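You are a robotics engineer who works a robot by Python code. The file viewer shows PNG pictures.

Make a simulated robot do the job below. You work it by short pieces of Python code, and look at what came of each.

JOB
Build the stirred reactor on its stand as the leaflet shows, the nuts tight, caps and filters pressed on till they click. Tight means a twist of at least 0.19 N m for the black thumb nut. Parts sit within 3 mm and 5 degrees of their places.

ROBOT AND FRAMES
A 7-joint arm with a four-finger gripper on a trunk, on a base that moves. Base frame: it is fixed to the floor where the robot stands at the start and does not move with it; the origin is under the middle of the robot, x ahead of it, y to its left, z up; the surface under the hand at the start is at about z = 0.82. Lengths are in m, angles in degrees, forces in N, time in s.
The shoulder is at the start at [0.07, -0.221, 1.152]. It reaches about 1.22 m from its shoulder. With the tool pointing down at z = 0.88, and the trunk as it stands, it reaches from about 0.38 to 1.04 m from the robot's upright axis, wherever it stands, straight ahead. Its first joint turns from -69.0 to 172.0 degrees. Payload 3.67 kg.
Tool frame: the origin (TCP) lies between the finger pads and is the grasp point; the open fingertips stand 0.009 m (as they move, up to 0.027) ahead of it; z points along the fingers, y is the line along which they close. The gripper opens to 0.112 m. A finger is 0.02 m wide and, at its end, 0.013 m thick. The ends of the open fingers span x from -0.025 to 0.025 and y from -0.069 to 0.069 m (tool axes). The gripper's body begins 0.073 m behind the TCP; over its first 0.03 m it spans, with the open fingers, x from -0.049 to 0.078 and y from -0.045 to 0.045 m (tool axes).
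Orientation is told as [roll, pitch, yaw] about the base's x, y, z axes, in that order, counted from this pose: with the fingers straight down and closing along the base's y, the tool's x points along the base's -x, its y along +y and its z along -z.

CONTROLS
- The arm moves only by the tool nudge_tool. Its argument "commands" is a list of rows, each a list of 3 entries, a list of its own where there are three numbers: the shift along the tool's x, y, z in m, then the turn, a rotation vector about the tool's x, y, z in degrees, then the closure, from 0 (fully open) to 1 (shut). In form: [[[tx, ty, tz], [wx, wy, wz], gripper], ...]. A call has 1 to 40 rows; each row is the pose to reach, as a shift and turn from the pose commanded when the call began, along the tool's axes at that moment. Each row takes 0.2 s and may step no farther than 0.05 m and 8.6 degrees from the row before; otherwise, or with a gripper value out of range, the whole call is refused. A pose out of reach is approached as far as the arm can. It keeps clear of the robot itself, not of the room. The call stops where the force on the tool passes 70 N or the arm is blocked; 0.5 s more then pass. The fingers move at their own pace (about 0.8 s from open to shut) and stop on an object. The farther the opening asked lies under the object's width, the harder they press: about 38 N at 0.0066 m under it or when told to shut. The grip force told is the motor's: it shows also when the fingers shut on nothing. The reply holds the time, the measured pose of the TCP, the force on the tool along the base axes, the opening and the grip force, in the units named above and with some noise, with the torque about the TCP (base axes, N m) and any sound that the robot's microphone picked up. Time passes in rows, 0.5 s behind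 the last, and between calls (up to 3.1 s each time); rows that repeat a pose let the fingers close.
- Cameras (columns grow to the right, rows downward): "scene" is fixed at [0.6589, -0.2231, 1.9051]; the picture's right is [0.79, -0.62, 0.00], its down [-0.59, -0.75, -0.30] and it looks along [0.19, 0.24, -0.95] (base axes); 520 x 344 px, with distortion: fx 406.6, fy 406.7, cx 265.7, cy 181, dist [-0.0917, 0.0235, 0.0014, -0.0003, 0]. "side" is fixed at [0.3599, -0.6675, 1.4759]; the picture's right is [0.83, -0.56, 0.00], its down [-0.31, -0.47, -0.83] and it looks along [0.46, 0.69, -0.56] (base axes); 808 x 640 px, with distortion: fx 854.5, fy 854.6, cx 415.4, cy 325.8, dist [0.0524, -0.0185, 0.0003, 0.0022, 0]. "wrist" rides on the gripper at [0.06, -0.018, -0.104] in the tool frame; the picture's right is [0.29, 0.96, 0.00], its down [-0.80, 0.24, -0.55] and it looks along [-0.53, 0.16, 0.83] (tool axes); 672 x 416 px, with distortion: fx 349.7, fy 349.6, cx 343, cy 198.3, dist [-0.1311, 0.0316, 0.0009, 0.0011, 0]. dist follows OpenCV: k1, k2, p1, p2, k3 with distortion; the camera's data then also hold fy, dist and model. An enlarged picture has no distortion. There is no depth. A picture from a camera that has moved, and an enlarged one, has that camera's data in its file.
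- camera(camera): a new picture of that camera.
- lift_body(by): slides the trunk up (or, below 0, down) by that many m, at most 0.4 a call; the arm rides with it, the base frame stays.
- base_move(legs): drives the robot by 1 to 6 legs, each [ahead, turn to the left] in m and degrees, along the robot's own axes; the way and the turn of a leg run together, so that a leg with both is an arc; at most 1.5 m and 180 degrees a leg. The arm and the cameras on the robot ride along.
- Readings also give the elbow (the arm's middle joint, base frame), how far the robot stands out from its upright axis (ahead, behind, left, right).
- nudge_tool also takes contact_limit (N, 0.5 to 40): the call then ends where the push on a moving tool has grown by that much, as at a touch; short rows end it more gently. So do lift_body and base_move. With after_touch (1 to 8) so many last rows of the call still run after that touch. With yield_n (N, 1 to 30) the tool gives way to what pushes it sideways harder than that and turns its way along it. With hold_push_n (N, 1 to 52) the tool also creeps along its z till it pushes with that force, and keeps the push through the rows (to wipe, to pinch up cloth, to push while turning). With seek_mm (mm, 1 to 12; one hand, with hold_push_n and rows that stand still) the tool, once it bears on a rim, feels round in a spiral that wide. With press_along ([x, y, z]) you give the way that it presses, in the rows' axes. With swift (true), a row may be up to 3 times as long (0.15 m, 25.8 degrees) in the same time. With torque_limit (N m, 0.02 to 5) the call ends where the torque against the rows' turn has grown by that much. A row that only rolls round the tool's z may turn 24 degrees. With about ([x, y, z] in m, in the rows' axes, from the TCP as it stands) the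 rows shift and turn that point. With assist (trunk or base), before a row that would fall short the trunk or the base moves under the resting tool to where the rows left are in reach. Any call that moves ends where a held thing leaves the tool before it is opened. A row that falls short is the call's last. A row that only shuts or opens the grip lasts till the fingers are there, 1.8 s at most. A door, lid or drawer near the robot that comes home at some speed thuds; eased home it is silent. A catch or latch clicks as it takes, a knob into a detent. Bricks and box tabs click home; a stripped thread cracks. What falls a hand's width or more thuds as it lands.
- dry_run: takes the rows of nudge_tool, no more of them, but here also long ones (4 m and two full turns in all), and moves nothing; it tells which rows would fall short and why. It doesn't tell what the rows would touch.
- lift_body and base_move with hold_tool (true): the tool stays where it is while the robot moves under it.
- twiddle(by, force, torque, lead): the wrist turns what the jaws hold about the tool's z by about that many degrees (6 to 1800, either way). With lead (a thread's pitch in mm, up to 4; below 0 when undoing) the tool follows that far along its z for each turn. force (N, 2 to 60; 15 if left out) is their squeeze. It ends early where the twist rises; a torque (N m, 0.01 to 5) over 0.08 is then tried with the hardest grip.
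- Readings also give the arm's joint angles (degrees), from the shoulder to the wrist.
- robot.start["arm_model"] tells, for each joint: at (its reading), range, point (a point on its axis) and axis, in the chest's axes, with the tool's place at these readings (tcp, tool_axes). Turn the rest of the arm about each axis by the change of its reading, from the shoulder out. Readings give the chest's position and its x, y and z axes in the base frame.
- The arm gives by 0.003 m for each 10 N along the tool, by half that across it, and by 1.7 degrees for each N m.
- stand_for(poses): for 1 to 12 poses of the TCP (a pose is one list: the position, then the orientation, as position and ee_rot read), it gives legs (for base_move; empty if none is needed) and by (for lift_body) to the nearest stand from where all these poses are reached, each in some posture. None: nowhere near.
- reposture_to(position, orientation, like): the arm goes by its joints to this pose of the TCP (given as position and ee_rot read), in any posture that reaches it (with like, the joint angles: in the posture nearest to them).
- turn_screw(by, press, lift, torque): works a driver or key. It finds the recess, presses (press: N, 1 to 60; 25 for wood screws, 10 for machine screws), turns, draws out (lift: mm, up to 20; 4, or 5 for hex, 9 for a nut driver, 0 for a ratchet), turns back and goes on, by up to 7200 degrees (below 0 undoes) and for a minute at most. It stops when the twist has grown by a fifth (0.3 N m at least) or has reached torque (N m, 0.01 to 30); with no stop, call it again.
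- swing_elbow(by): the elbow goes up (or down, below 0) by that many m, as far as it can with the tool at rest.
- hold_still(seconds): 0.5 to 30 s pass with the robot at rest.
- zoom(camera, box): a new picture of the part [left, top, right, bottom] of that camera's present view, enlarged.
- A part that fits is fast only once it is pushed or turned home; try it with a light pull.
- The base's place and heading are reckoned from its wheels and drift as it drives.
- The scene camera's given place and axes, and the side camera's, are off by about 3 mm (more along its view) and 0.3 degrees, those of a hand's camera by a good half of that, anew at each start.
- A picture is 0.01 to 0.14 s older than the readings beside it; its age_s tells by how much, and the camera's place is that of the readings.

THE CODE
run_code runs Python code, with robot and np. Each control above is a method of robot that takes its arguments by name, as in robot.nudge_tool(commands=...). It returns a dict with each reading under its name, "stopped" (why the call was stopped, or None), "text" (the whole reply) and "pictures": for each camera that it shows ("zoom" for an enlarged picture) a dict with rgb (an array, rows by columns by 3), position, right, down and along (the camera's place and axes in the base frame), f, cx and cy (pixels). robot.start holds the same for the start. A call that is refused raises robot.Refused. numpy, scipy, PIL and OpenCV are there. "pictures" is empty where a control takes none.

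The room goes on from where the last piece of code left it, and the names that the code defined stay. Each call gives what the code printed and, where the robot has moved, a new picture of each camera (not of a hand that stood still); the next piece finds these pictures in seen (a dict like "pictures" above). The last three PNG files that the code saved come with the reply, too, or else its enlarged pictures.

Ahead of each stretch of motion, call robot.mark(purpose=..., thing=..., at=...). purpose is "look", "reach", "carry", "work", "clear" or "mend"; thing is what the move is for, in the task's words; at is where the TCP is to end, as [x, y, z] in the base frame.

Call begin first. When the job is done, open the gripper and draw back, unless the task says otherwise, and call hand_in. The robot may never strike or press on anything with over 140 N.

Request:
begin()

```text
The code runs in /workdir/runs/start0.
time: 0.0
position: [0.68, -0.1007, 1.2324]
ee_rot: [0.0, -0.1, 0.0]
contact_force: [0.5, -0.5, -1.0]
ft_torque: [0.01, 0.02, 0.01]
width: 0.1121
grip_force: 0.0
joint angles: [164.1, -2.4, 11.5, 101.2, -0.9, -62.8, 12.1]
elbow: [0.246, -0.1909, 1.6388]
trunk travel left (down, up): [-0.6, 0.24]
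robot x, y, heading: [0.0018, 0.0009, 0.1]
stands out: [0.739, 0.28, 0.3, 0.3]
chest position: [-0.0002, -0.0005, 1.1514]
chest axes: [[1.0, 0.0, -0.0001], [0.0, 1.0, 0.0002], [0.0001, -0.0002, 1.0]]
at 0 s; pictures: scene, wrist, side
```

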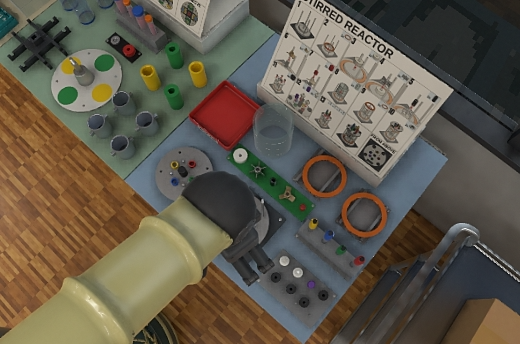

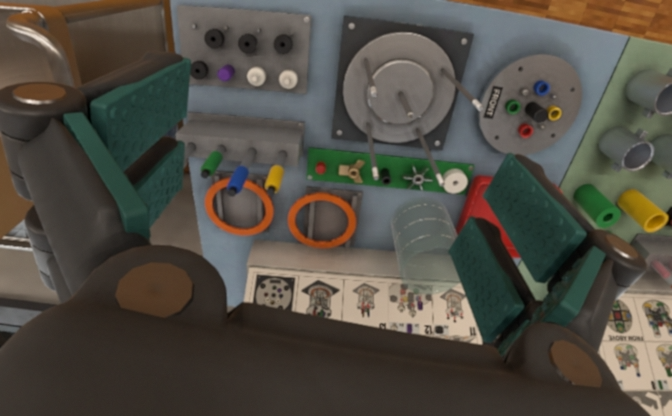

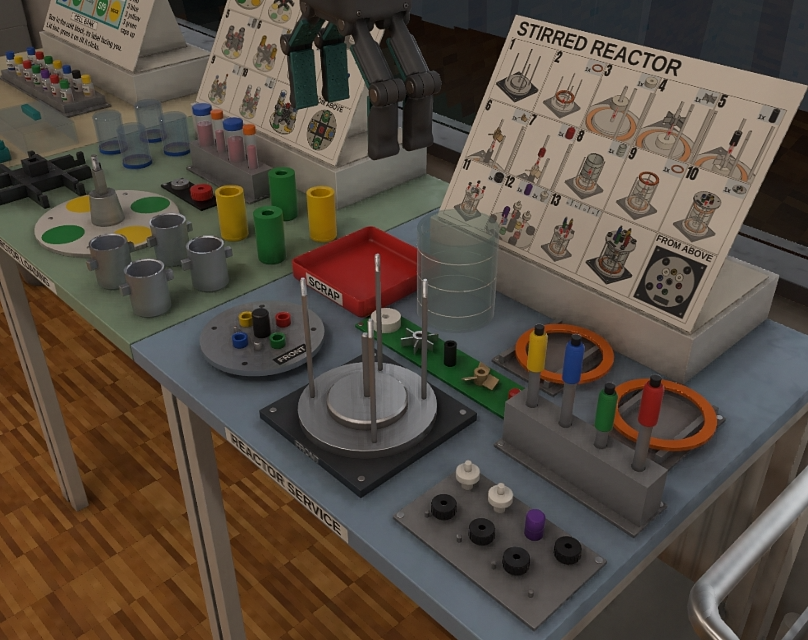

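```python
from PIL import Image
import cv2
print(robot.start.keys())
print(robot.start['arm_model'])
for k,v in robot.start['pictures'].items():
    print(k,{a:b for a,b in v.items() if a!='rgb'})
def Z(cam,box,name=None):
    r=robot.zoom(camera=cam,box=box)
    p=r['pictures']['zoom']
    if name: Image.fromarray(p['rgb']).save(name)
    return p
p=Z('side',[490,20,650,150],'a.png'); print(p['rgb'].shape,{a:b for a,b in p.items() if a!='rgb'})
p=Z('side',[630,60,790,200],'b.png')
p=Z('side',[450,110,610,240],'c.png')
```

```text
dict_keys(['stopped', 'text', 'time', 'position', 'ee_rot', 'contact_force', 'ft_torque', 'width', 'grip_force', 'joint angles', 'elbow', 'trunk travel left (down, up)', 'robot x, y, heading', 'stands out', 'chest position', 'chest axes', 'pictures', 'arm_model'])
{'at': [164.12, -2.41, 11.45, 101.21, -0.94, -62.76, 12.1], 'range': [[-66.0, 170.0], [-23.0, 147.0], [-147.0, 147.0], [2.0, 144.0], [-164.0, 164.0], [-115.0, 115.0], [-172.0, 172.0]], 'point': [[0.0698, -0.1359, 0.0001], [0.0698, -0.2212, 0.0001], [0.1125, -0.2146, 0.1501], [0.2463, -0.192, 0.4898], [0.3963, -0.1604, 0.452], [0.6801, -0.0996, 0.3026], [0.6801, -0.0996, 0.2476]], 'axis': [[0.0, -1.0, 0.0002], [0.9619, -0.0001, -0.2734], [0.2732, 0.0423, 0.961], [-0.2023, 0.9792, 0.0144], [0.8694, 0.1863, -0.4576], [0.2097, -0.9778, 0.0002], [0.0002, -0.0002, -1.0]], 'slides': [False, False, False, False, False, False, False], 'tcp': [0.6801, -0.0996, 0.0811], 'tool_axes': [[-1.0, 0.0, -0.0002], [0.0, 1.0, -0.0002], [0.0002, -0.0002, -1.0]]}
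scene {'position': array([ 0.6589, -0.2231,  1.9051]), 'right': array([ 0.7863, -0.6178,  0.    ]), 'down': array([-0.5887, -0.7492, -0.3036]), 'along': array([ 0.1876,  0.2387, -0.9528]), 'f': 406.6, 'cx': 265.7, 'cy': 181.0, 'fy': 406.7, 'dist': array([-0.0917,  0.0235,  0.0014, -0.0003,  0.    ]), 'model': 'radial', 'age_s': 0.085}
wrist {'position': array([ 0.6208, -0.119 ,  1.3365]), 'right': array([-2.879e-01,  9.577e-01, -6.000e-04]), 'down': array([0.7976, 0.2402, 0.5534]), 'along': array([ 0.53  ,  0.1588, -0.8329]), 'f': 349.7, 'cx': 343.0, 'cy': 198.3, 'fy': 349.6, 'dist': array([-0.1311,  0.0316,  0.0009,  0.0011,  0.    ]), 'model': 'radial', 'age_s': 0.103}
side {'position': array([ 0.3599, -0.6675,  1.4759]), 'right': array([ 0.8315, -0.5555,  0.    ]), 'down': array([-0.3136, -0.4694, -0.8254]), 'along': array([ 0.4585,  0.6863, -0.5645]), 'f': 854.5, 'cx': 415.4, 'cy': 325.8, 'fy': 854.6, 'dist': array([ 0.0524, -0.0185,  0.0003,  0.0022,  0.    ]), 'model': 'radial', 'age_s': 0.075}
(641, 808, 3) {'position': array([ 0.3599, -0.6675,  1.4759]), 'right': array([ 0.8315, -0.5555,  0.    ]), 'down': array([-0.3136, -0.4694, -0.8254]), 'along': array([ 0.4585,  0.6863, -0.5645]), 'f': 4242.7, 'cx': -357.4, 'cy': 1508.1, 'age_s': 0.075}
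at 0 s; pictures: a.png, b.png, c.png
```

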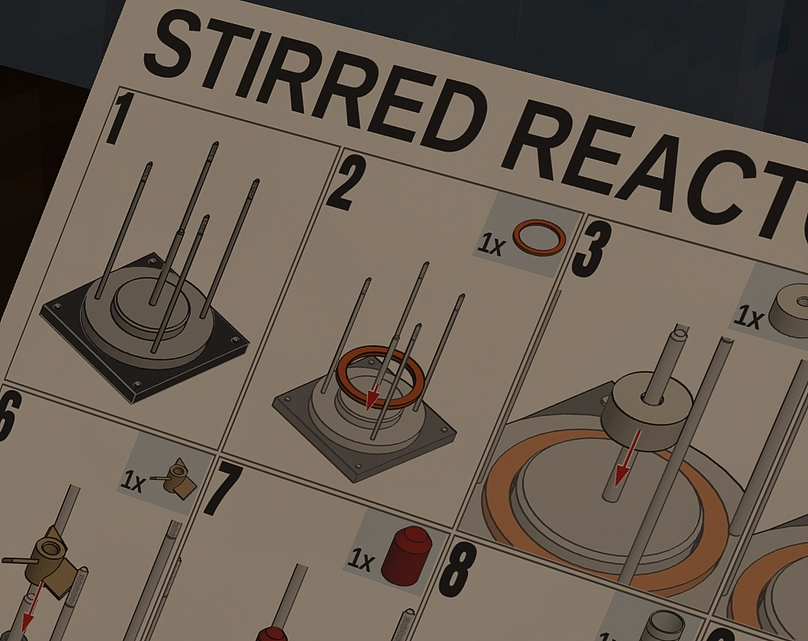

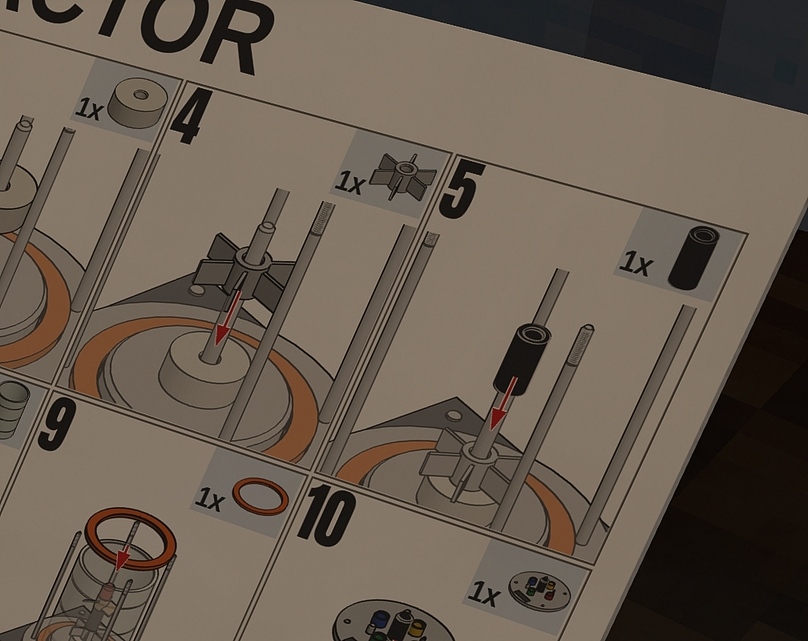

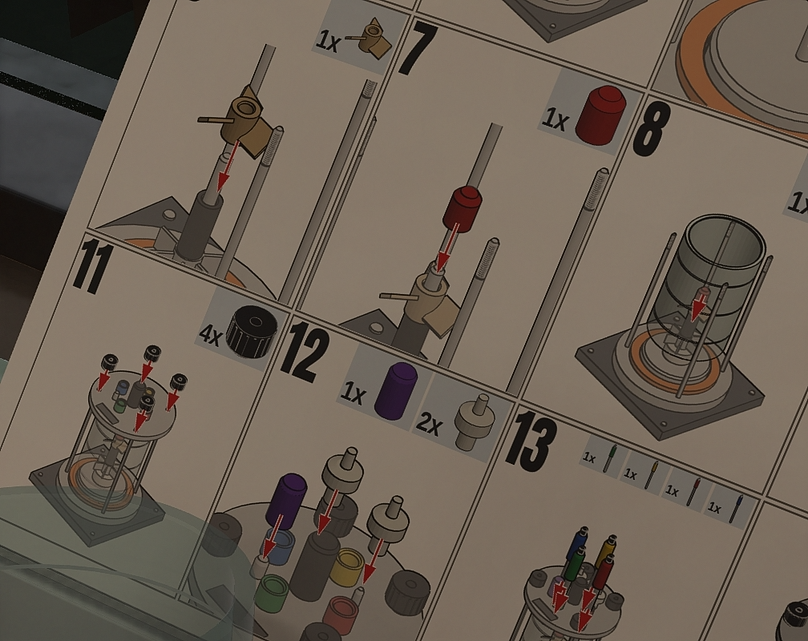

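```python
def ZB(cam,box,name,g=1.0):
    p=Z(cam,box)
    im=p['rgb'].astype(float)
    im=np.clip(im/np.percentile(im,99.5),0,1)**g*255
    Image.fromarray(im.astype(np.uint8)).save(name)
    return p
p=ZB('side',[610,150,740,255],'a.png')
p=ZB('side',[625,225,725,325],'b.png')
p=ZB('side',[530,200,660,305],'c.png')
```

```text
at 0 s; pictures: a.png, b.png, c.png
```

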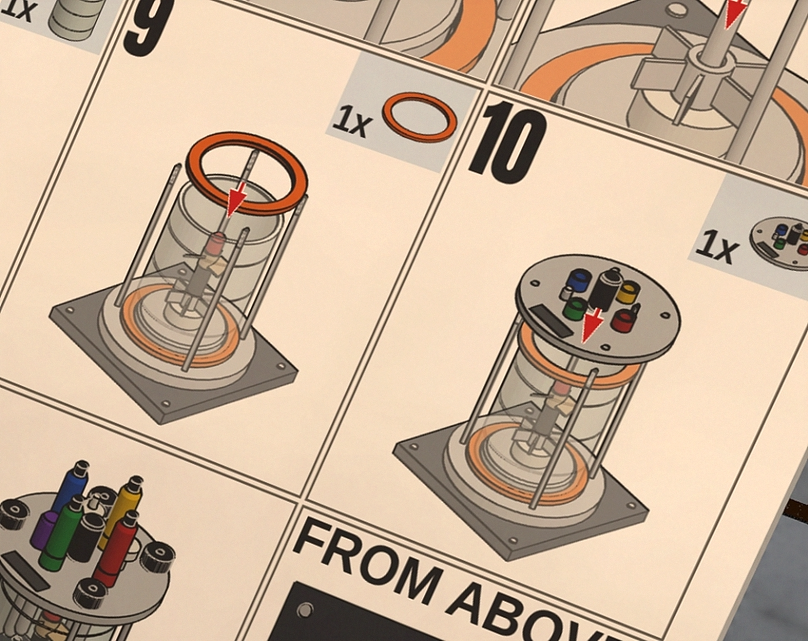

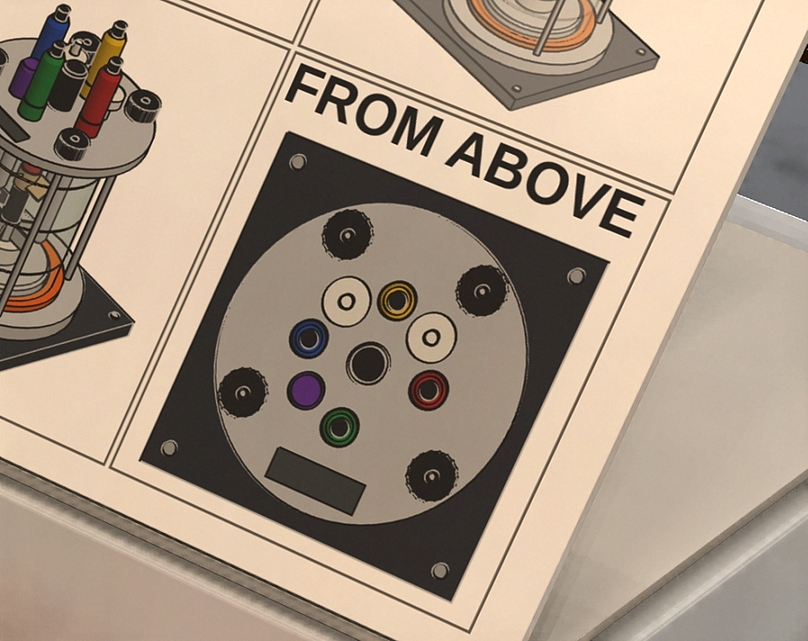

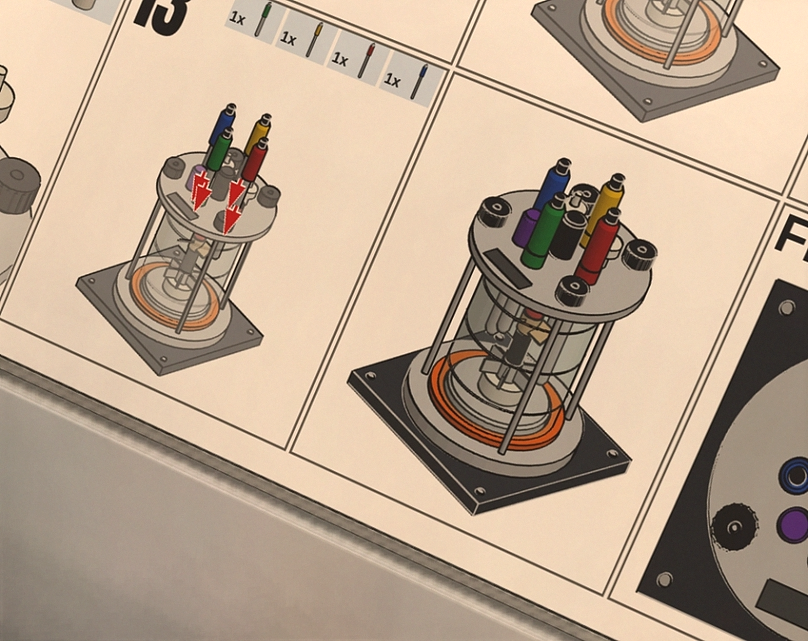

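```python
p=ZB('side',[250,240,490,500],'a.png',0.8)
p=ZB('side',[345,290,535,430],'b.png',0.8)
p=ZB('side',[190,270,340,390],'c.png',0.8)
```

```text
at 0 s; pictures: a.png, b.png, c.png
```

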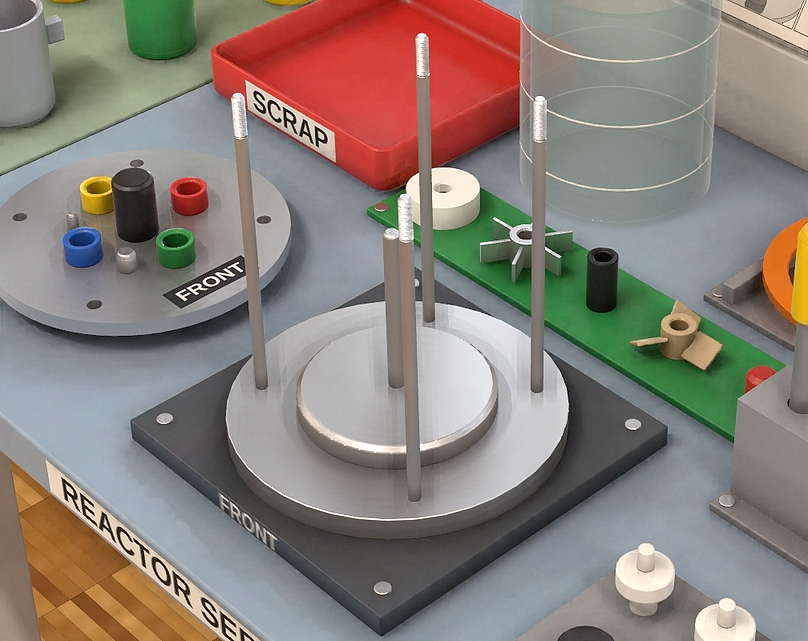

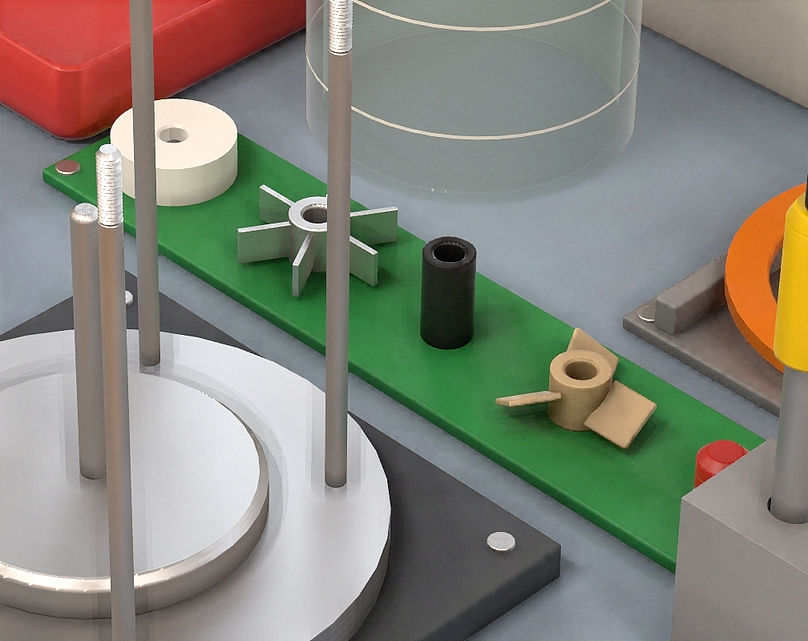

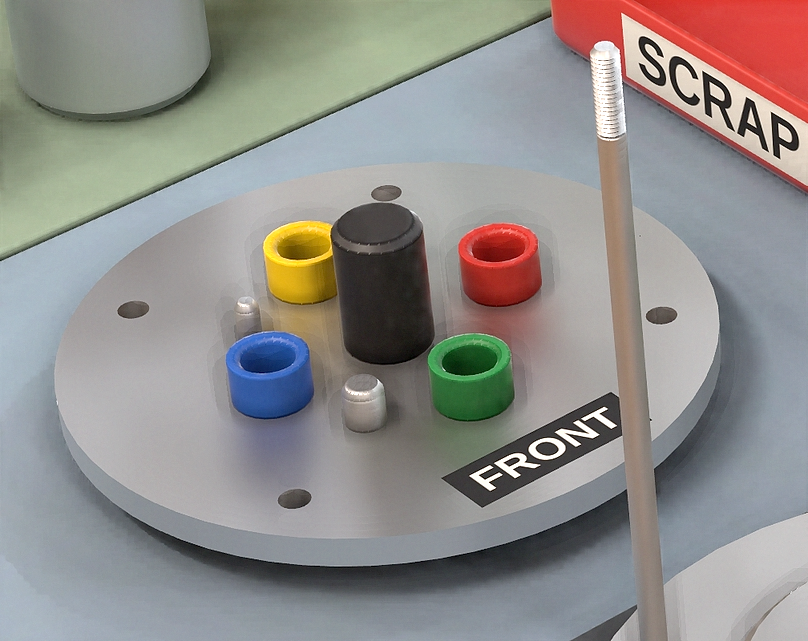

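```python
p=ZB('side',[390,450,610,630],'a.png',0.7)
p=ZB('side',[490,305,730,495],'b.png',0.8)
p=ZB('side',[390,190,550,340],'c.png',0.8)
```

```text
at 0 s; pictures: a.png, b.png, c.png
```

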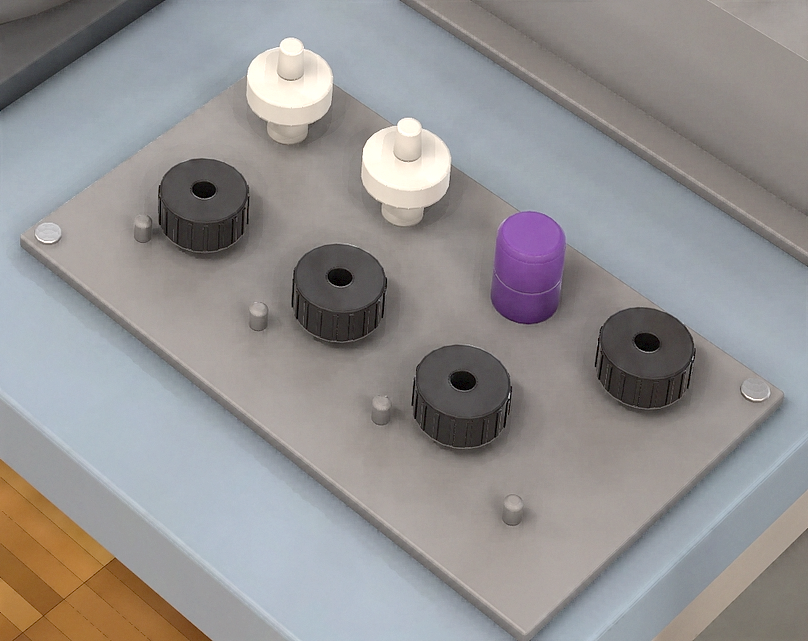

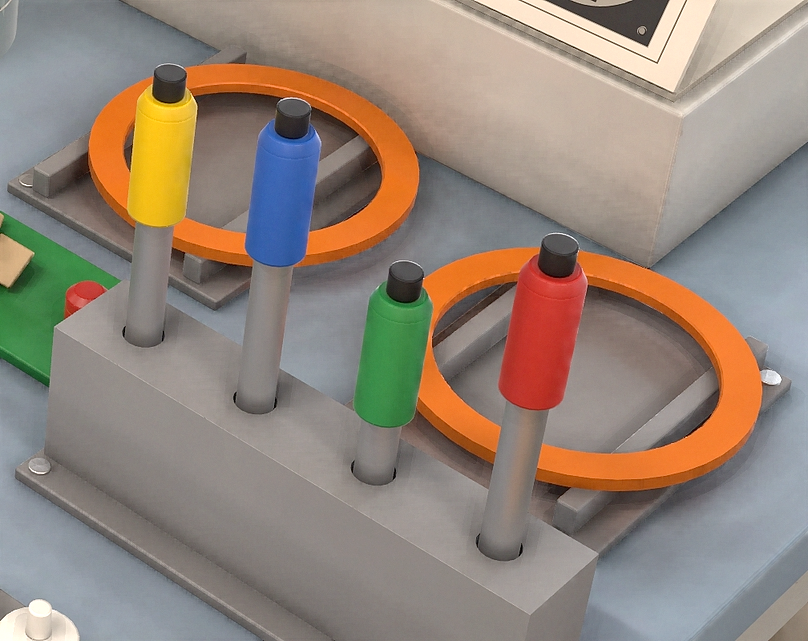

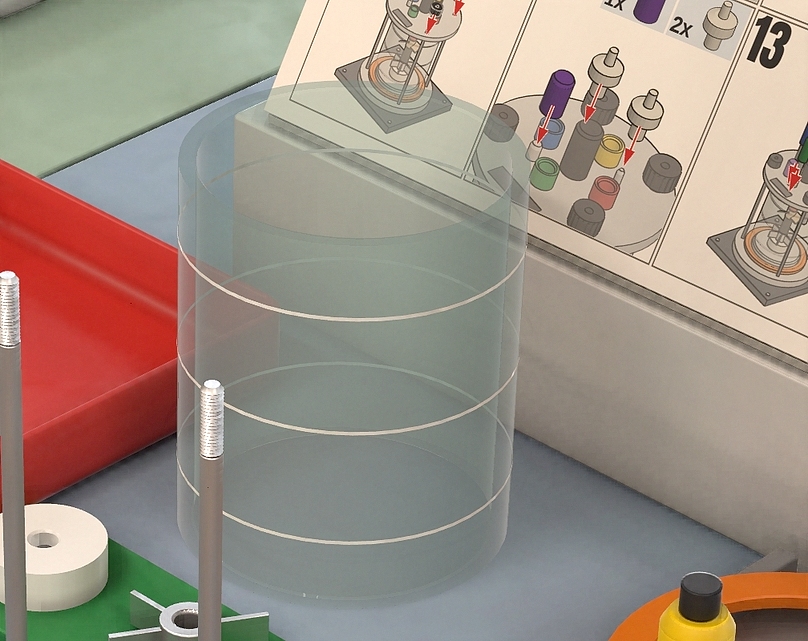

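```python
p=ZB('wrist',[320,5,500,200],'a.png',0.8)
p=ZB('wrist',[300,130,480,230],'b.png',0.8)
p=ZB('wrist',[460,45,600,165],'c.png',0.8)
```

```text
at 0 s; pictures: a.png, b.png, c.png
```

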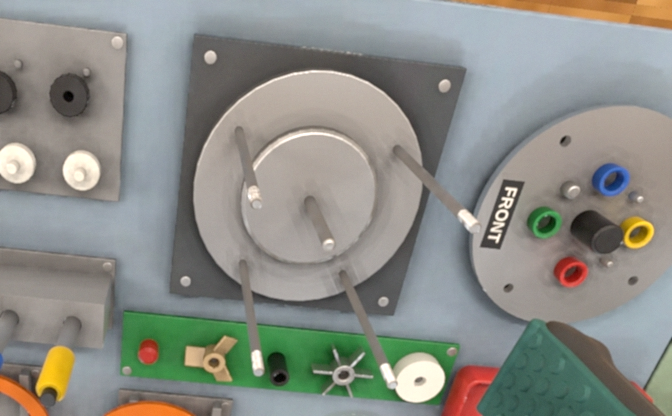

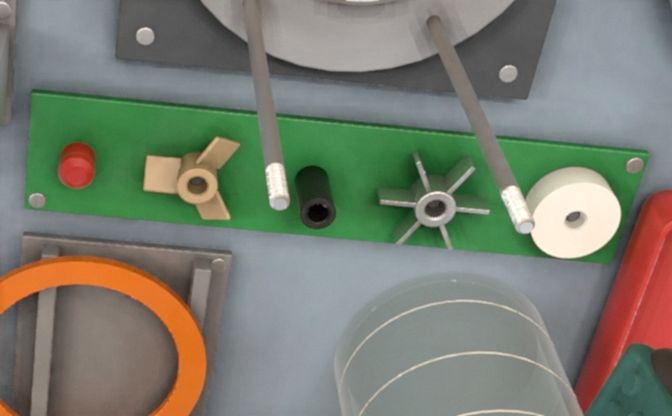

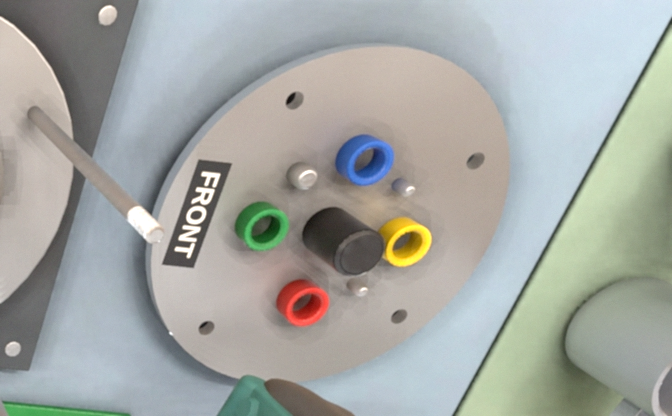

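```python
import pickle
from scipy.spatial.transform import Rotation as Rot
from scipy.optimize import least_squares
np.set_printoptions(precision=4,suppress=True,linewidth=150)
P={}
def axes(p): 
    A=np.array([p['right'],p['down'],p['along']],float)
    U,S,Vt=np.linalg.svd(A); return U@Vt
def ray(p,u,v):
    fy=p.get('fy',p['f'])
    if 'dist' in p and p['dist'] is not None and np.any(np.array(p['dist'])!=0):
        K=np.array([[p['f'],0,p['cx']],[0,fy,p['cy']],[0,0,1]])
        x,y=cv2.undistortPointsIter(np.array([[[u,v]]],float),K,np.array(p['dist'],float),None,None,(3,50,1e-9))[0,0]
    else: x,y=(u-p['cx'])/p['f'],(v-p['cy'])/fy
    d=axes(p).T@np.array([x,y,1.]); return np.array(p['position'],float),d/np.linalg.norm(d)
def proj(p,X):
    X=np.atleast_2d(X); c=(X-p['position'])@axes(p).T
    x=c[:,0]/c[:,2]; y=c[:,1]/c[:,2]
    if 'dist' in p and p['dist'] is not None:
        k1,k2,p1,p2,k3=p['dist']; r2=x*x+y*y; s=1+k1*r2+k2*r2*r2+k3*r2**3
        x,y=x*s+2*p1*x*y+p2*(r2+2*x*x), y*s+p1*(r2+2*y*y)+2*p2*x*y
    return np.stack([p['f']*x+p['cx'],p.get('fy',p['f'])*y+p['cy']],1)
def onz(p,u,v,z):
    o,d=ray(p,u,v); return o+d*(z-o[2])/d[2]
def tri(*obs):
    A=np.zeros((3,3)); b=np.zeros(3); R=[]
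    for p,u,v in obs:
        o,d=ray(p,u,v); M=np.eye(3)-np.outer(d,d); A+=M; b+=M@o; R.append((M,o))
    X=np.linalg.solve(A,b)
    return X,np.array([np.linalg.norm(M@(X-o)) for M,o in R])*1000
def show(p,name,g=0.8):
    im=p['rgb'].astype(float); im=np.clip(im/np.percentile(im,99.7),0,1)**g*255
    Image.fromarray(im.astype(np.uint8)).save(name)
def ZK(key,cam,box,g=0.8,save=True):
    p=Z(cam,[int(round(b)) for b in box]); P[key]=p
    if save: show(p,key+'.png',g)
    return p
ZK('s_st',"side",[250,240,490,500]); ZK('w_st','wrist',[320,5,500,200]); ZK('c_all','scene',[140,80,400,344])
```

```text
at 0 s; pictures: s_st.png, w_st.png, c_all.png
```

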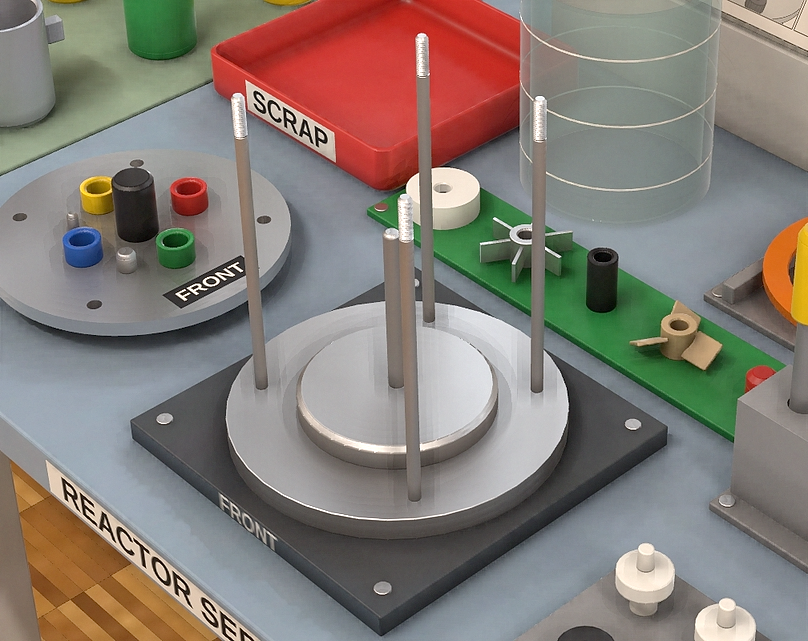

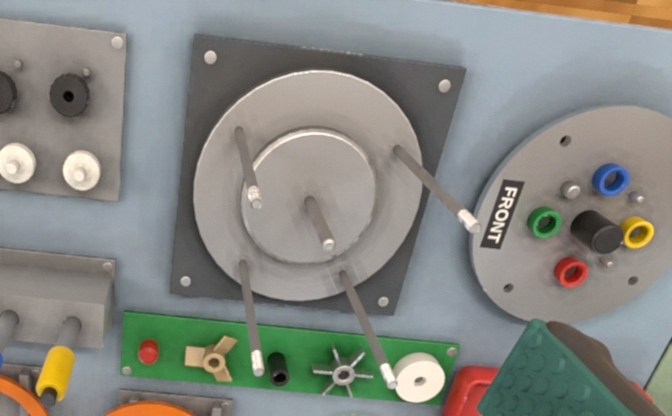

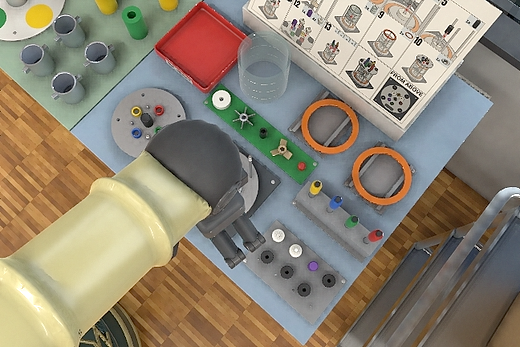

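```python
s,w=P['s_st'],P['w_st']
pts={'sc--':((382,588),(210,57)),'sc-+':((164,419),(444,86)),'sc+-':((633,424),(186,281)),
'rod--':((404,197),(257,204)),'rod-+':((238,96),(475,227)),'rod+-':((541,98),(258,372)),'rod++':((422,36),(391,385)),'shaft':((391,233),(329,246)),
'rb--':((414,497),(239,130)),'rb-+':((261,386),(397,149)),'rb+-':((537,389),(243,262)),'rb++':((429,319),(343,273)),'shb':((396,383),(310,200)),
'white':((443,187),(420,381)),'rush':((526,234),(343,376)),'spacer':((603,254),(279,376)),'prop':((679,324),(214,362)),'red':((761,372),(148,354)),
'knob':((131,178),(607,239)),'yel':((97,185),(638,233)),'redp':((188,185),(571,273)),'blu':((81,236),(612,179)),'grn':((175,237),(545,223)),
'h1':((20,217),(633,281)),'h2':((94,304),(565,141)),'h3':((264,219),(508,287)),'h4':((136,163),(633,281))}
for k,(a,b) in pts.items():
    print(k,*tri((s,*a),(w,*b)))
```

```text
sc-- [ 0.6739 -0.0926  0.8351] [1.128 1.128]
sc-+ [0.6457 0.0599 0.8358] [1.0727 1.0727]
sc+- [ 0.8276 -0.0637  0.8333] [1.5888 1.5888]
rod-- [ 0.7098 -0.0613  1.005 ] [1.1633 1.1633]
rod-+ [0.6896 0.0428 1.0067] [1.3879 1.3879]
rod+- [ 0.7973 -0.0296  1.0052] [1.5036 1.5036]
rod++ [0.7832 0.0439 1.0057] [1.1174 1.1174]
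shaft [ 0.7374 -0.0015  0.9421] [0.9779 0.9779]
rb-- [ 0.709  -0.0616  0.846 ] [1.3196 1.3196]
rb-+ [0.6895 0.0444 0.8462] [1.1802 1.1802]
rb+- [ 0.7964 -0.0289  0.8451] [1.7853 1.7853]
rb++ [0.7827 0.0454 0.8454] [1.6568 1.6568]
shb [ 0.736  -0.0018  0.858 ] [1.4971 1.4971]
white [0.8537 0.1461 0.8412] [1.9531 1.9531]
rush [0.8663 0.083  0.8421] [1.0941 1.0941]
spacer [0.8741 0.0272 0.8586] [2.2526 2.2526]
prop [ 0.8854 -0.0228  0.8416] [1.7538 1.7538]
red [ 0.8932 -0.0764  0.8433] [2.0817 2.0817]
knob [0.6974 0.1961 0.8777] [1.168 1.168]
yel [0.6905 0.2274 0.8587] [1.1116 1.1116]
redp [0.7297 0.1989 0.8598] [1.0169 1.0169]
blu [0.6634 0.1864 0.8602] [0.9661 0.9661]
grn [0.7031 0.1607 0.859 ] [1.209 1.209]
h1 [0.7096 0.3193 0.7808] [30.7665 30.7665]
h2 [0.6525 0.1515 0.8434] [1.1497 1.1497]
h3 [0.7576 0.1702 0.8437] [1.6818 1.6818]
h4 [0.7258 0.2585 0.8429] [1.2483 1.2483]
at 0 s; pictures: none, as the robot has not moved
```

```python
ZK('s_gr',"side",[260,0,470,170],0.6); ZK('w_l','wrist',[0,30,260,330],0.6); ZK('w_r','wrist',[420,130,672,416],0.6)
```

```text
at 0 s; pictures: s_gr.png, w_l.png, w_r.png
```

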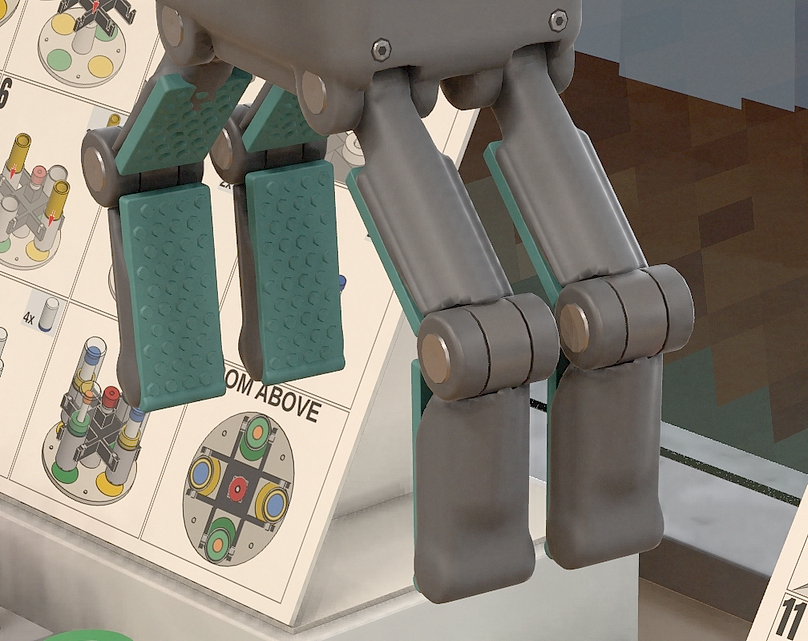

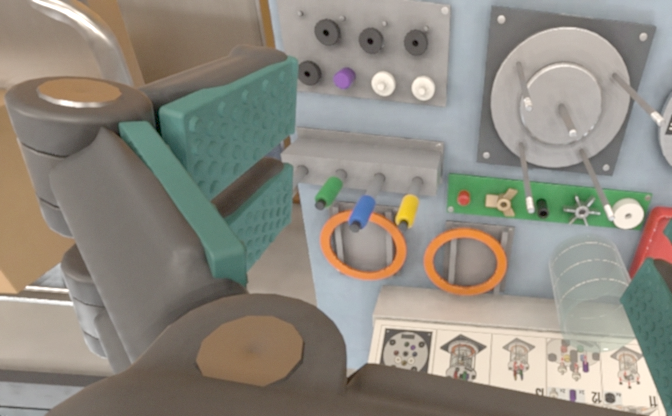

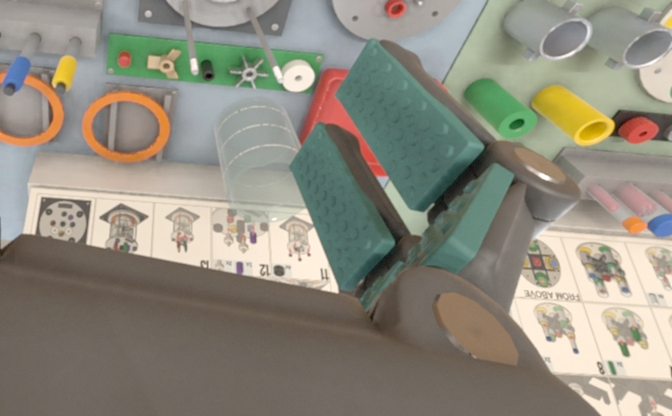

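```python
from scipy.ndimage import map_coordinates, gaussian_filter, gaussian_filter1d
CAM={k:v for k,v in robot.start['pictures'].items()}
def campose(cam):
    return robot.camera(camera=cam)['pictures'][cam]
def zat(cam,X,half,base=None):
    """zoom round point X, half = half size in m"""
    b=base or CAM[cam]
    uv=proj(b,X)[0]; d=np.dot(np.array(X)-b['position'],b['along'])
    H,W=b['rgb'].shape[:2]
    hh=max(half*b['f']/d,H/12); hw=hh*W/H
    box=[uv[0]-hw,uv[1]-hh,uv[0]+hw,uv[1]+hh]
    box=[max(0,box[0]),max(0,box[1]),min(W,box[2]),min(H,box[3])]
    p=Z(cam,[int(round(x)) for x in box]); p['cam']=cam
    return p
def circ(C,r,a):
    return np.stack([C[0]+r*np.cos(a),C[1]+r*np.sin(a),np.full(len(a),C[2])],1)
def edgepts(p,C,r,a,k,sig=1.0):
    im=p.setdefault('_f',gaussian_filter(p['rgb'].astype(float),(sig,sig,0)))
    uv=proj(p,circ(C,r,a)); t=proj(p,circ(C,r,a+1e-3))-uv; t/=np.linalg.norm(t,axis=1)[:,None]
    n=np.stack([t[:,1],-t[:,0]],1); s=np.arange(-k,k+.01,0.25)
    q=uv[:,None,:]+s[None,:,None]*n[:,None,:]
    pr=np.stack([map_coordinates(im[...,c],[q[...,1],q[...,0]],order=1,mode='nearest') for c in range(3)],-1)
    g=np.linalg.norm(gaussian_filter1d(pr,2,axis=1,order=1),axis=-1)*np.exp(-0.5*(s/(1.2*k))**2)
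    i=g.argmax(1); e=uv+s[i][:,None]*n
    H,W=im.shape[:2]
    ok=(i>0)&(i<len(s)-1)&(e[:,0]>2)&(e[:,0]<W-3)&(e[:,1]>2)&(e[:,1]<H-3)
    return e[ok],g.max(1)[ok]
def rays_z(p,e,z):
    d=np.c_[(e[:,0]-p['cx'])/p['f'],(e[:,1]-p['cy'])/p.get('fy',p['f']),np.ones(len(e))]@axes(p)
    return p['position']+d*((z-p['position'][2])/d[:,2])[:,None]
def fitc(p,C,r,arc=(0,360),ks=(10,5,3),fixr=False,n=120):
    C=np.array(C,float); a=np.radians(np.linspace(arc[0],arc[1],n,endpoint=False))
    for k in ks:
        e,g=edgepts(p,C,r,a,k); Q=rays_z(p,e,C[2])
        f=lambda x:(np.hypot(Q[:,0]-x[0],Q[:,1]-x[1])-(r if fixr else x[2]))*1000
        o=least_squares(f,[C[0],C[1],r],loss='cauchy',f_scale=0.15,x_scale=1e-3)
        C[:2]=o.x[:2]; r=r if fixr else o.x[2]
    return C,r,np.median(np.abs(o.fun))
def vis(p,circles=(),pts=(),g=0.75):
    im=p['rgb'].astype(float); im=(np.clip(im/np.percentile(im,99.7),0,1)**g*255).astype(np.uint8).copy()
    for C,r in circles:
        for u in proj(p,circ(C,r,np.radians(np.arange(0,360,6)))): cv2.circle(im,(int(round(u[0]*8)),int(round(u[1]*8))),6,(255,0,255),-1,cv2.LINE_AA,3)
    for X in pts:
        u=proj(p,X)[0]; cv2.drawMarker(im,(int(round(u[0])),int(round(u[1]))),(0,255,255),cv2.MARKER_CROSS,10,1)
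    return im
def mont(ims,name,cols=2,h=None):
    if h: ims=[cv2.resize(i,(int(i.shape[1]*h/i.shape[0]),h),interpolation=cv2.INTER_AREA) for i in ims]
    H=max(i.shape[0] for i in ims); W=max(i.shape[1] for i in ims); rows=(len(ims)+cols-1)//cols
    M=np.zeros((rows*H,cols*W,3),np.uint8)
    for j,i in enumerate(ims): M[j//cols*H:j//cols*H+i.shape[0],j%cols*W:j%cols*W+i.shape[1]]=i
    Image.fromarray(M).save(name)
ZK('s_rg','side',[490,305,730,495],save=False); ZK('w_rg','wrist',[190,100,370,260]); ZK('c_rg','scene',[285,145,405,280])
ZK('w_nt','wrist',[165,0,325,100])
```

```text
at 0 s; pictures: w_rg.png, c_rg.png, w_nt.png
```

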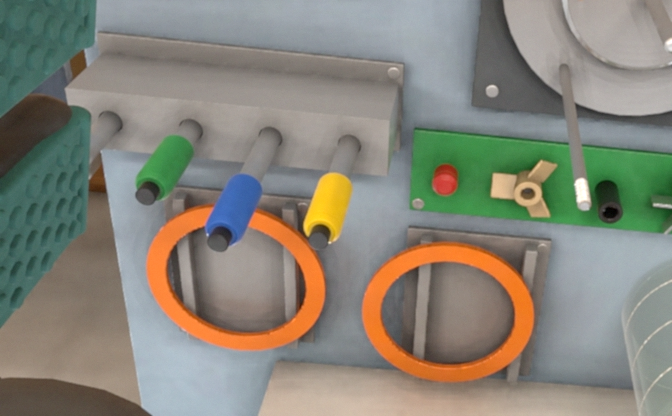

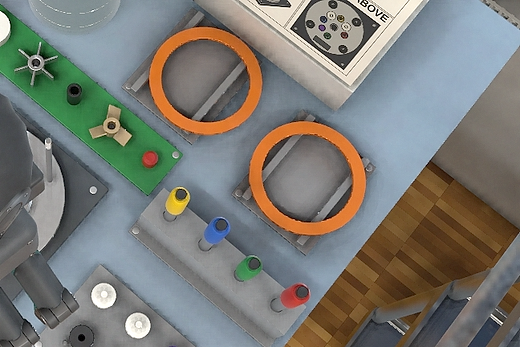

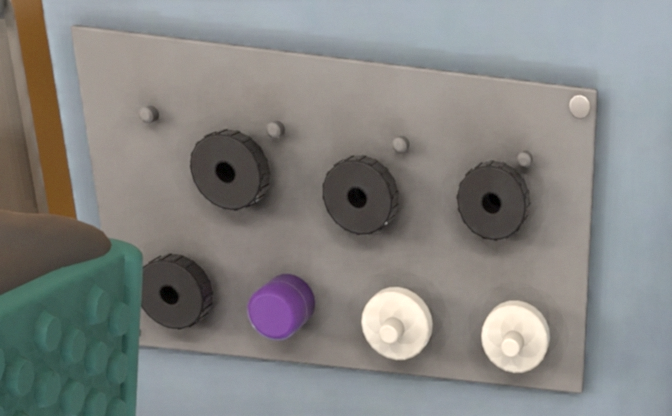

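```python
ZK('s_nt','side',[390,450,610,630],save=False)
s,w,c=P['s_rg'],P['w_rg'],P['c_rg']
rough={}
for k,(a,b,cc) in {'ring1':((254,158),(449,312),(206,80)),'ring2':((586,364),(236,276),(307,178)),'pY':((170,73),(319,238),(181,196)),'pB':((293,108),(219,240),(219,226)),'pG':((405,272),(147,194),(254,264)),
   'holeY':((144,335),(348,146),None),'holeB':((256,401),(269,137),None),'holeG':((374,472),(190,130),None),'holeR':((500,546),(111,122),None),'pR':((560,244),None,(302,292))}.items():
    o=[(s,*a)]+([(w,*b)] if b else [])+([(c,*cc)] if cc else [])
    rough[k],e=tri(*o); print(k,rough[k],e)
s,w=P['s_nt'],P['w_nt']
for k,(a,b) in {'n1':((204,189),(491,202)),'n2':((340,277),(357,197)),'n3':((463,380),(225,172)),'n4':((647,342),(169,294)),'f1':((291,45),(511,348)),'f2':((409,126),(391,333)),'pur':((531,233),(272,312)),'scr':((48,232),(579,105)),
  'peg1':((143,220),(525,160)),'peg4':((513,500),(147,115))}.items():
    rough[k],e=tri((s,*a),(w,*b)); print(k,rough[k],e)
s,w=P['s_st'],P['w_st']
for k,(a,b) in pts.items(): rough[k]=tri((s,*a),(w,*b))[0]
```

```text
ring1 [ 1.0041 -0.0441  0.8334] [2.7524 5.1453 3.6563]
ring2 [ 1.0179 -0.1952  0.8322] [2.9184 5.5941 2.94  ]
pY [ 0.8668 -0.1385  0.9795] [1.7427 3.0679 2.9062]
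pB [ 0.8743 -0.1823  0.9895] [1.4179 2.7336 1.8779]
pG [ 0.8837 -0.2266  0.9535] [1.8535 3.3467 3.3143]
holeY [ 0.8646 -0.1388  0.8798] [0.7869 0.7869]
holeB [ 0.8721 -0.1834  0.8801] [1.0691 1.0691]
holeG [ 0.8808 -0.2272  0.8794] [0.7678 0.7678]
holeR [ 0.8893 -0.271   0.8788] [0.9956 0.9956]
pR [ 0.8937 -0.2707  0.99  ] [1.8602 1.8602]
n1 [ 0.7218 -0.175   0.8426] [1.2975 1.2975]
n2 [ 0.7342 -0.2218  0.8419] [1.1947 1.1947]
n3 [ 0.7394 -0.2682  0.8419] [1.0835 1.0835]
n4 [ 0.7885 -0.2852  0.8415] [1.1759 1.1759]
f1 [ 0.7655 -0.1562  0.8597] [1.2448 1.2448]
f2 [ 0.7736 -0.2001  0.8589] [1.641 1.641]
pur [ 0.781  -0.2449  0.8515] [1.5178 1.5178]
scr [ 0.6839 -0.1526  0.828 ] [1.2718 1.2718]
peg1 [ 0.7065 -0.1671  0.8322] [1.3575 1.3575]
peg4 [ 0.731  -0.2995  0.832 ] [1.218 1.218]
at 0 s; pictures: 027_zoom.png
```

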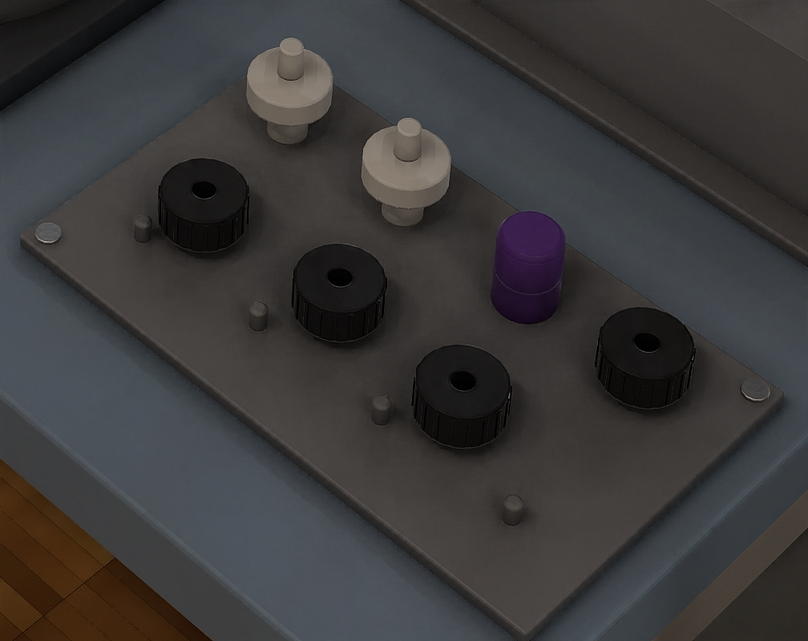

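```python
ims=[]
def T(cam,key,X,half,cs,ks=(25,10,4)):
    p=zat(cam,X,half); P[key]=p; out=[]
    for C,r in cs:
        C2,r2,e=fitc(p,C,r,ks=ks); out.append((C2,r2)); print(key,C2,round(r2*2000,2),round(e,3))
    ims.append(vis(p,out)); return out
r1=np.array([1.003,-0.043,0.838]); r2=np.array([1.017,-0.195,0.838])
for cam in ['side','wrist','scene']:
    T(cam,cam+'_r1',r1,0.06,[(onz(*{'side':(P['s_rg'],254,158),'wrist':(P['w_rg'],449,312),'scene':(P['c_rg'],206,80)}[cam],0.838),rr) for rr in (0.052,0.041)],ks=(12,6,3))
    T(cam,cam+'_r2',r2,0.06,[(onz(*{'side':(P['s_rg'],586,364),'wrist':(P['w_rg'],236,276),'scene':(P['c_rg'],307,178)}[cam],0.838),rr) for rr in (0.052,0.041)],ks=(12,6,3))
mont(ims[:2],'a.png'); mont(ims[2:],'b.png')
```

```text
side_r1 [ 1.0015 -0.0464  0.838 ] 100.51 0.345
side_r1 [ 1.0037 -0.0451  0.838 ] 85.89 0.285
side_r2 [ 1.0171 -0.1974  0.838 ] 104.26 0.286
side_r2 [ 1.0175 -0.1955  0.838 ] 83.08 0.301
wrist_r1 [ 0.9926 -0.0471  0.838 ] 101.27 0.314
wrist_r1 [ 0.9931 -0.0463  0.838 ] 85.72 0.296
wrist_r2 [ 1.0076 -0.1947  0.838 ] 103.7 0.394
wrist_r2 [ 1.009  -0.1956  0.838 ] 85.54 0.353
scene_r1 [ 1.0058 -0.0451  0.838 ] 96.54 0.104
scene_r1 [ 1.0095 -0.0474  0.838 ] 88.49 0.494
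scene_r2 [ 1.0198 -0.1943  0.838 ] 96.6 0.105
scene_r2 [ 1.0178 -0.1943  0.838 ] 80.82 0.418
at 0 s; pictures: a.png, b.png
```

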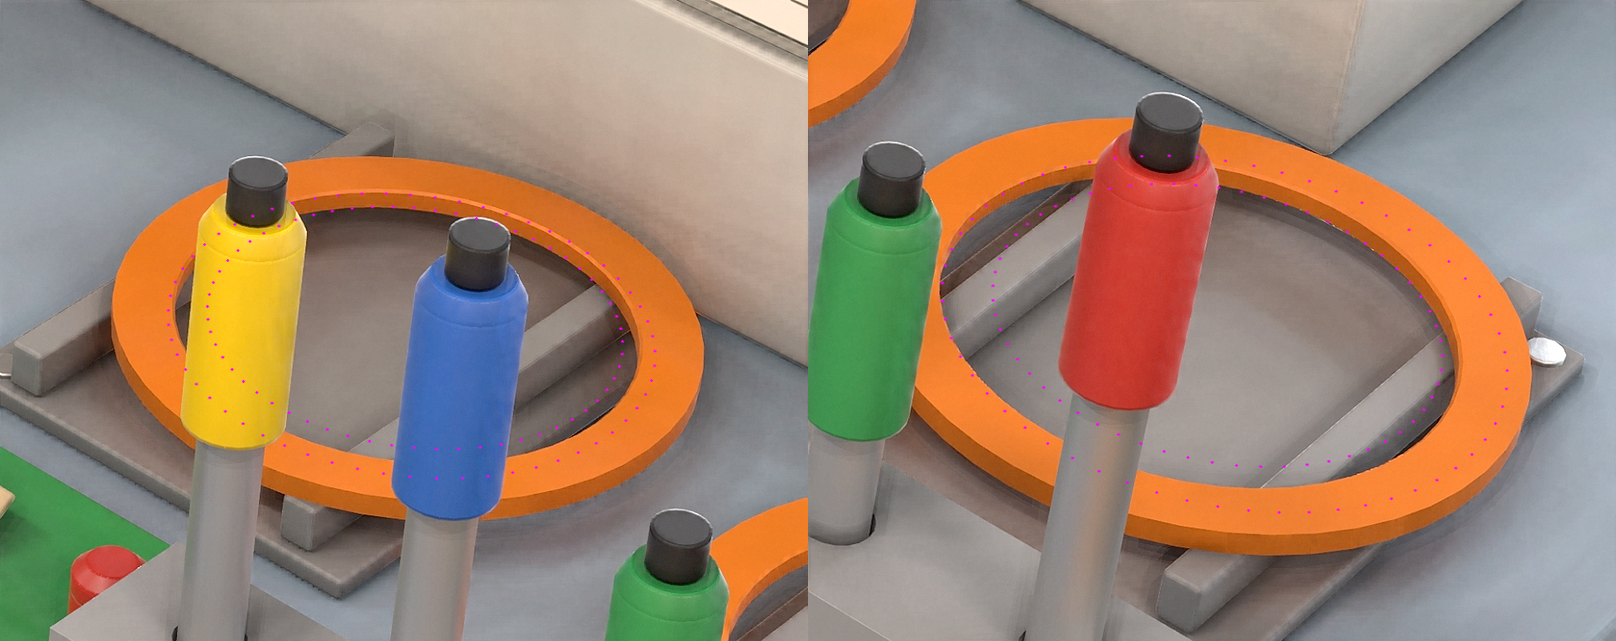

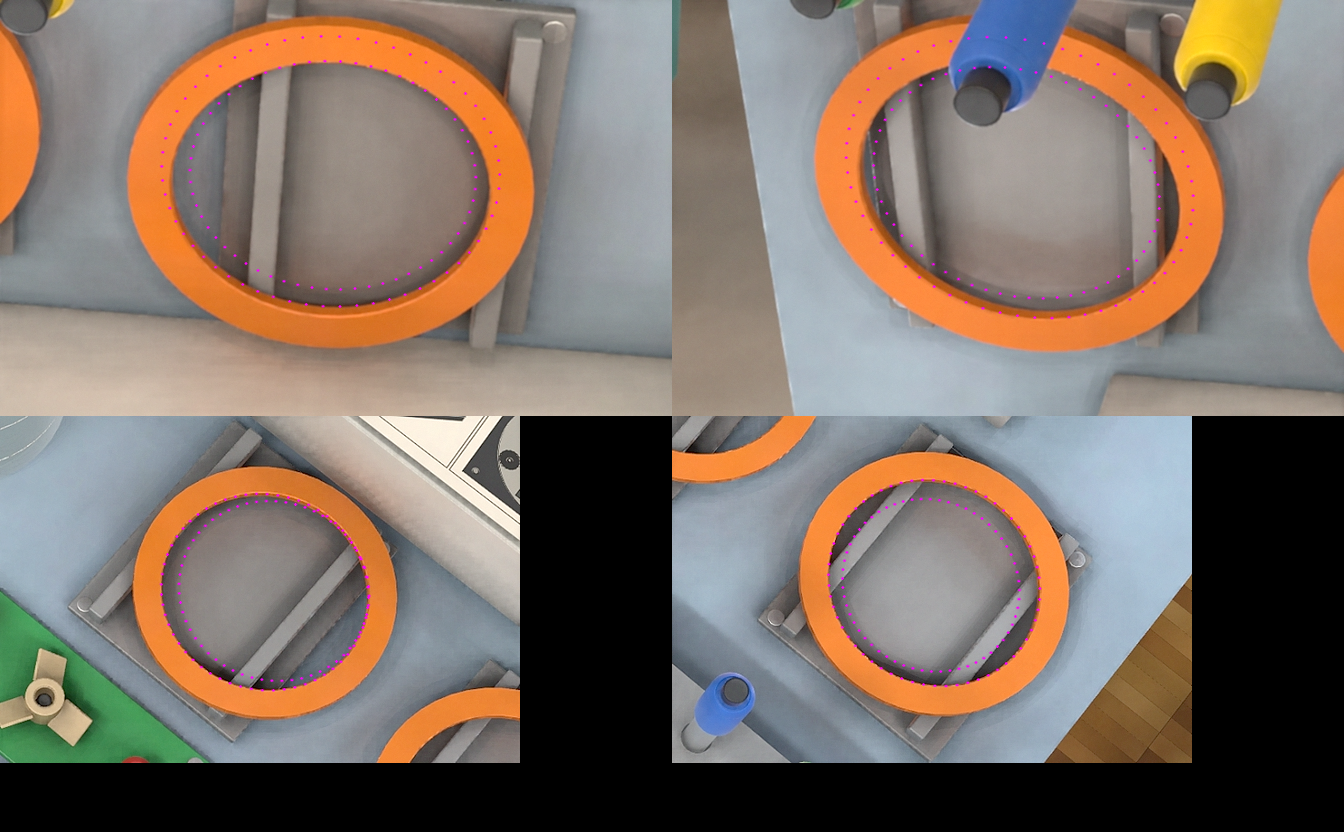

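```python
def side_zoom(key,X,half=0.001,g=0.7):
    p=zat('side',X,half); P[key]=p; show(p,key+'.png',g); return p
side_zoom('z_lid',[0.697,0.196,0.855]); side_zoom('z_sp',[0.86,0.10,0.84]); side_zoom('z_nt',[0.75,-0.215,0.84])
```

```text
at 0 s; pictures: z_lid.png, z_sp.png, z_nt.png
```

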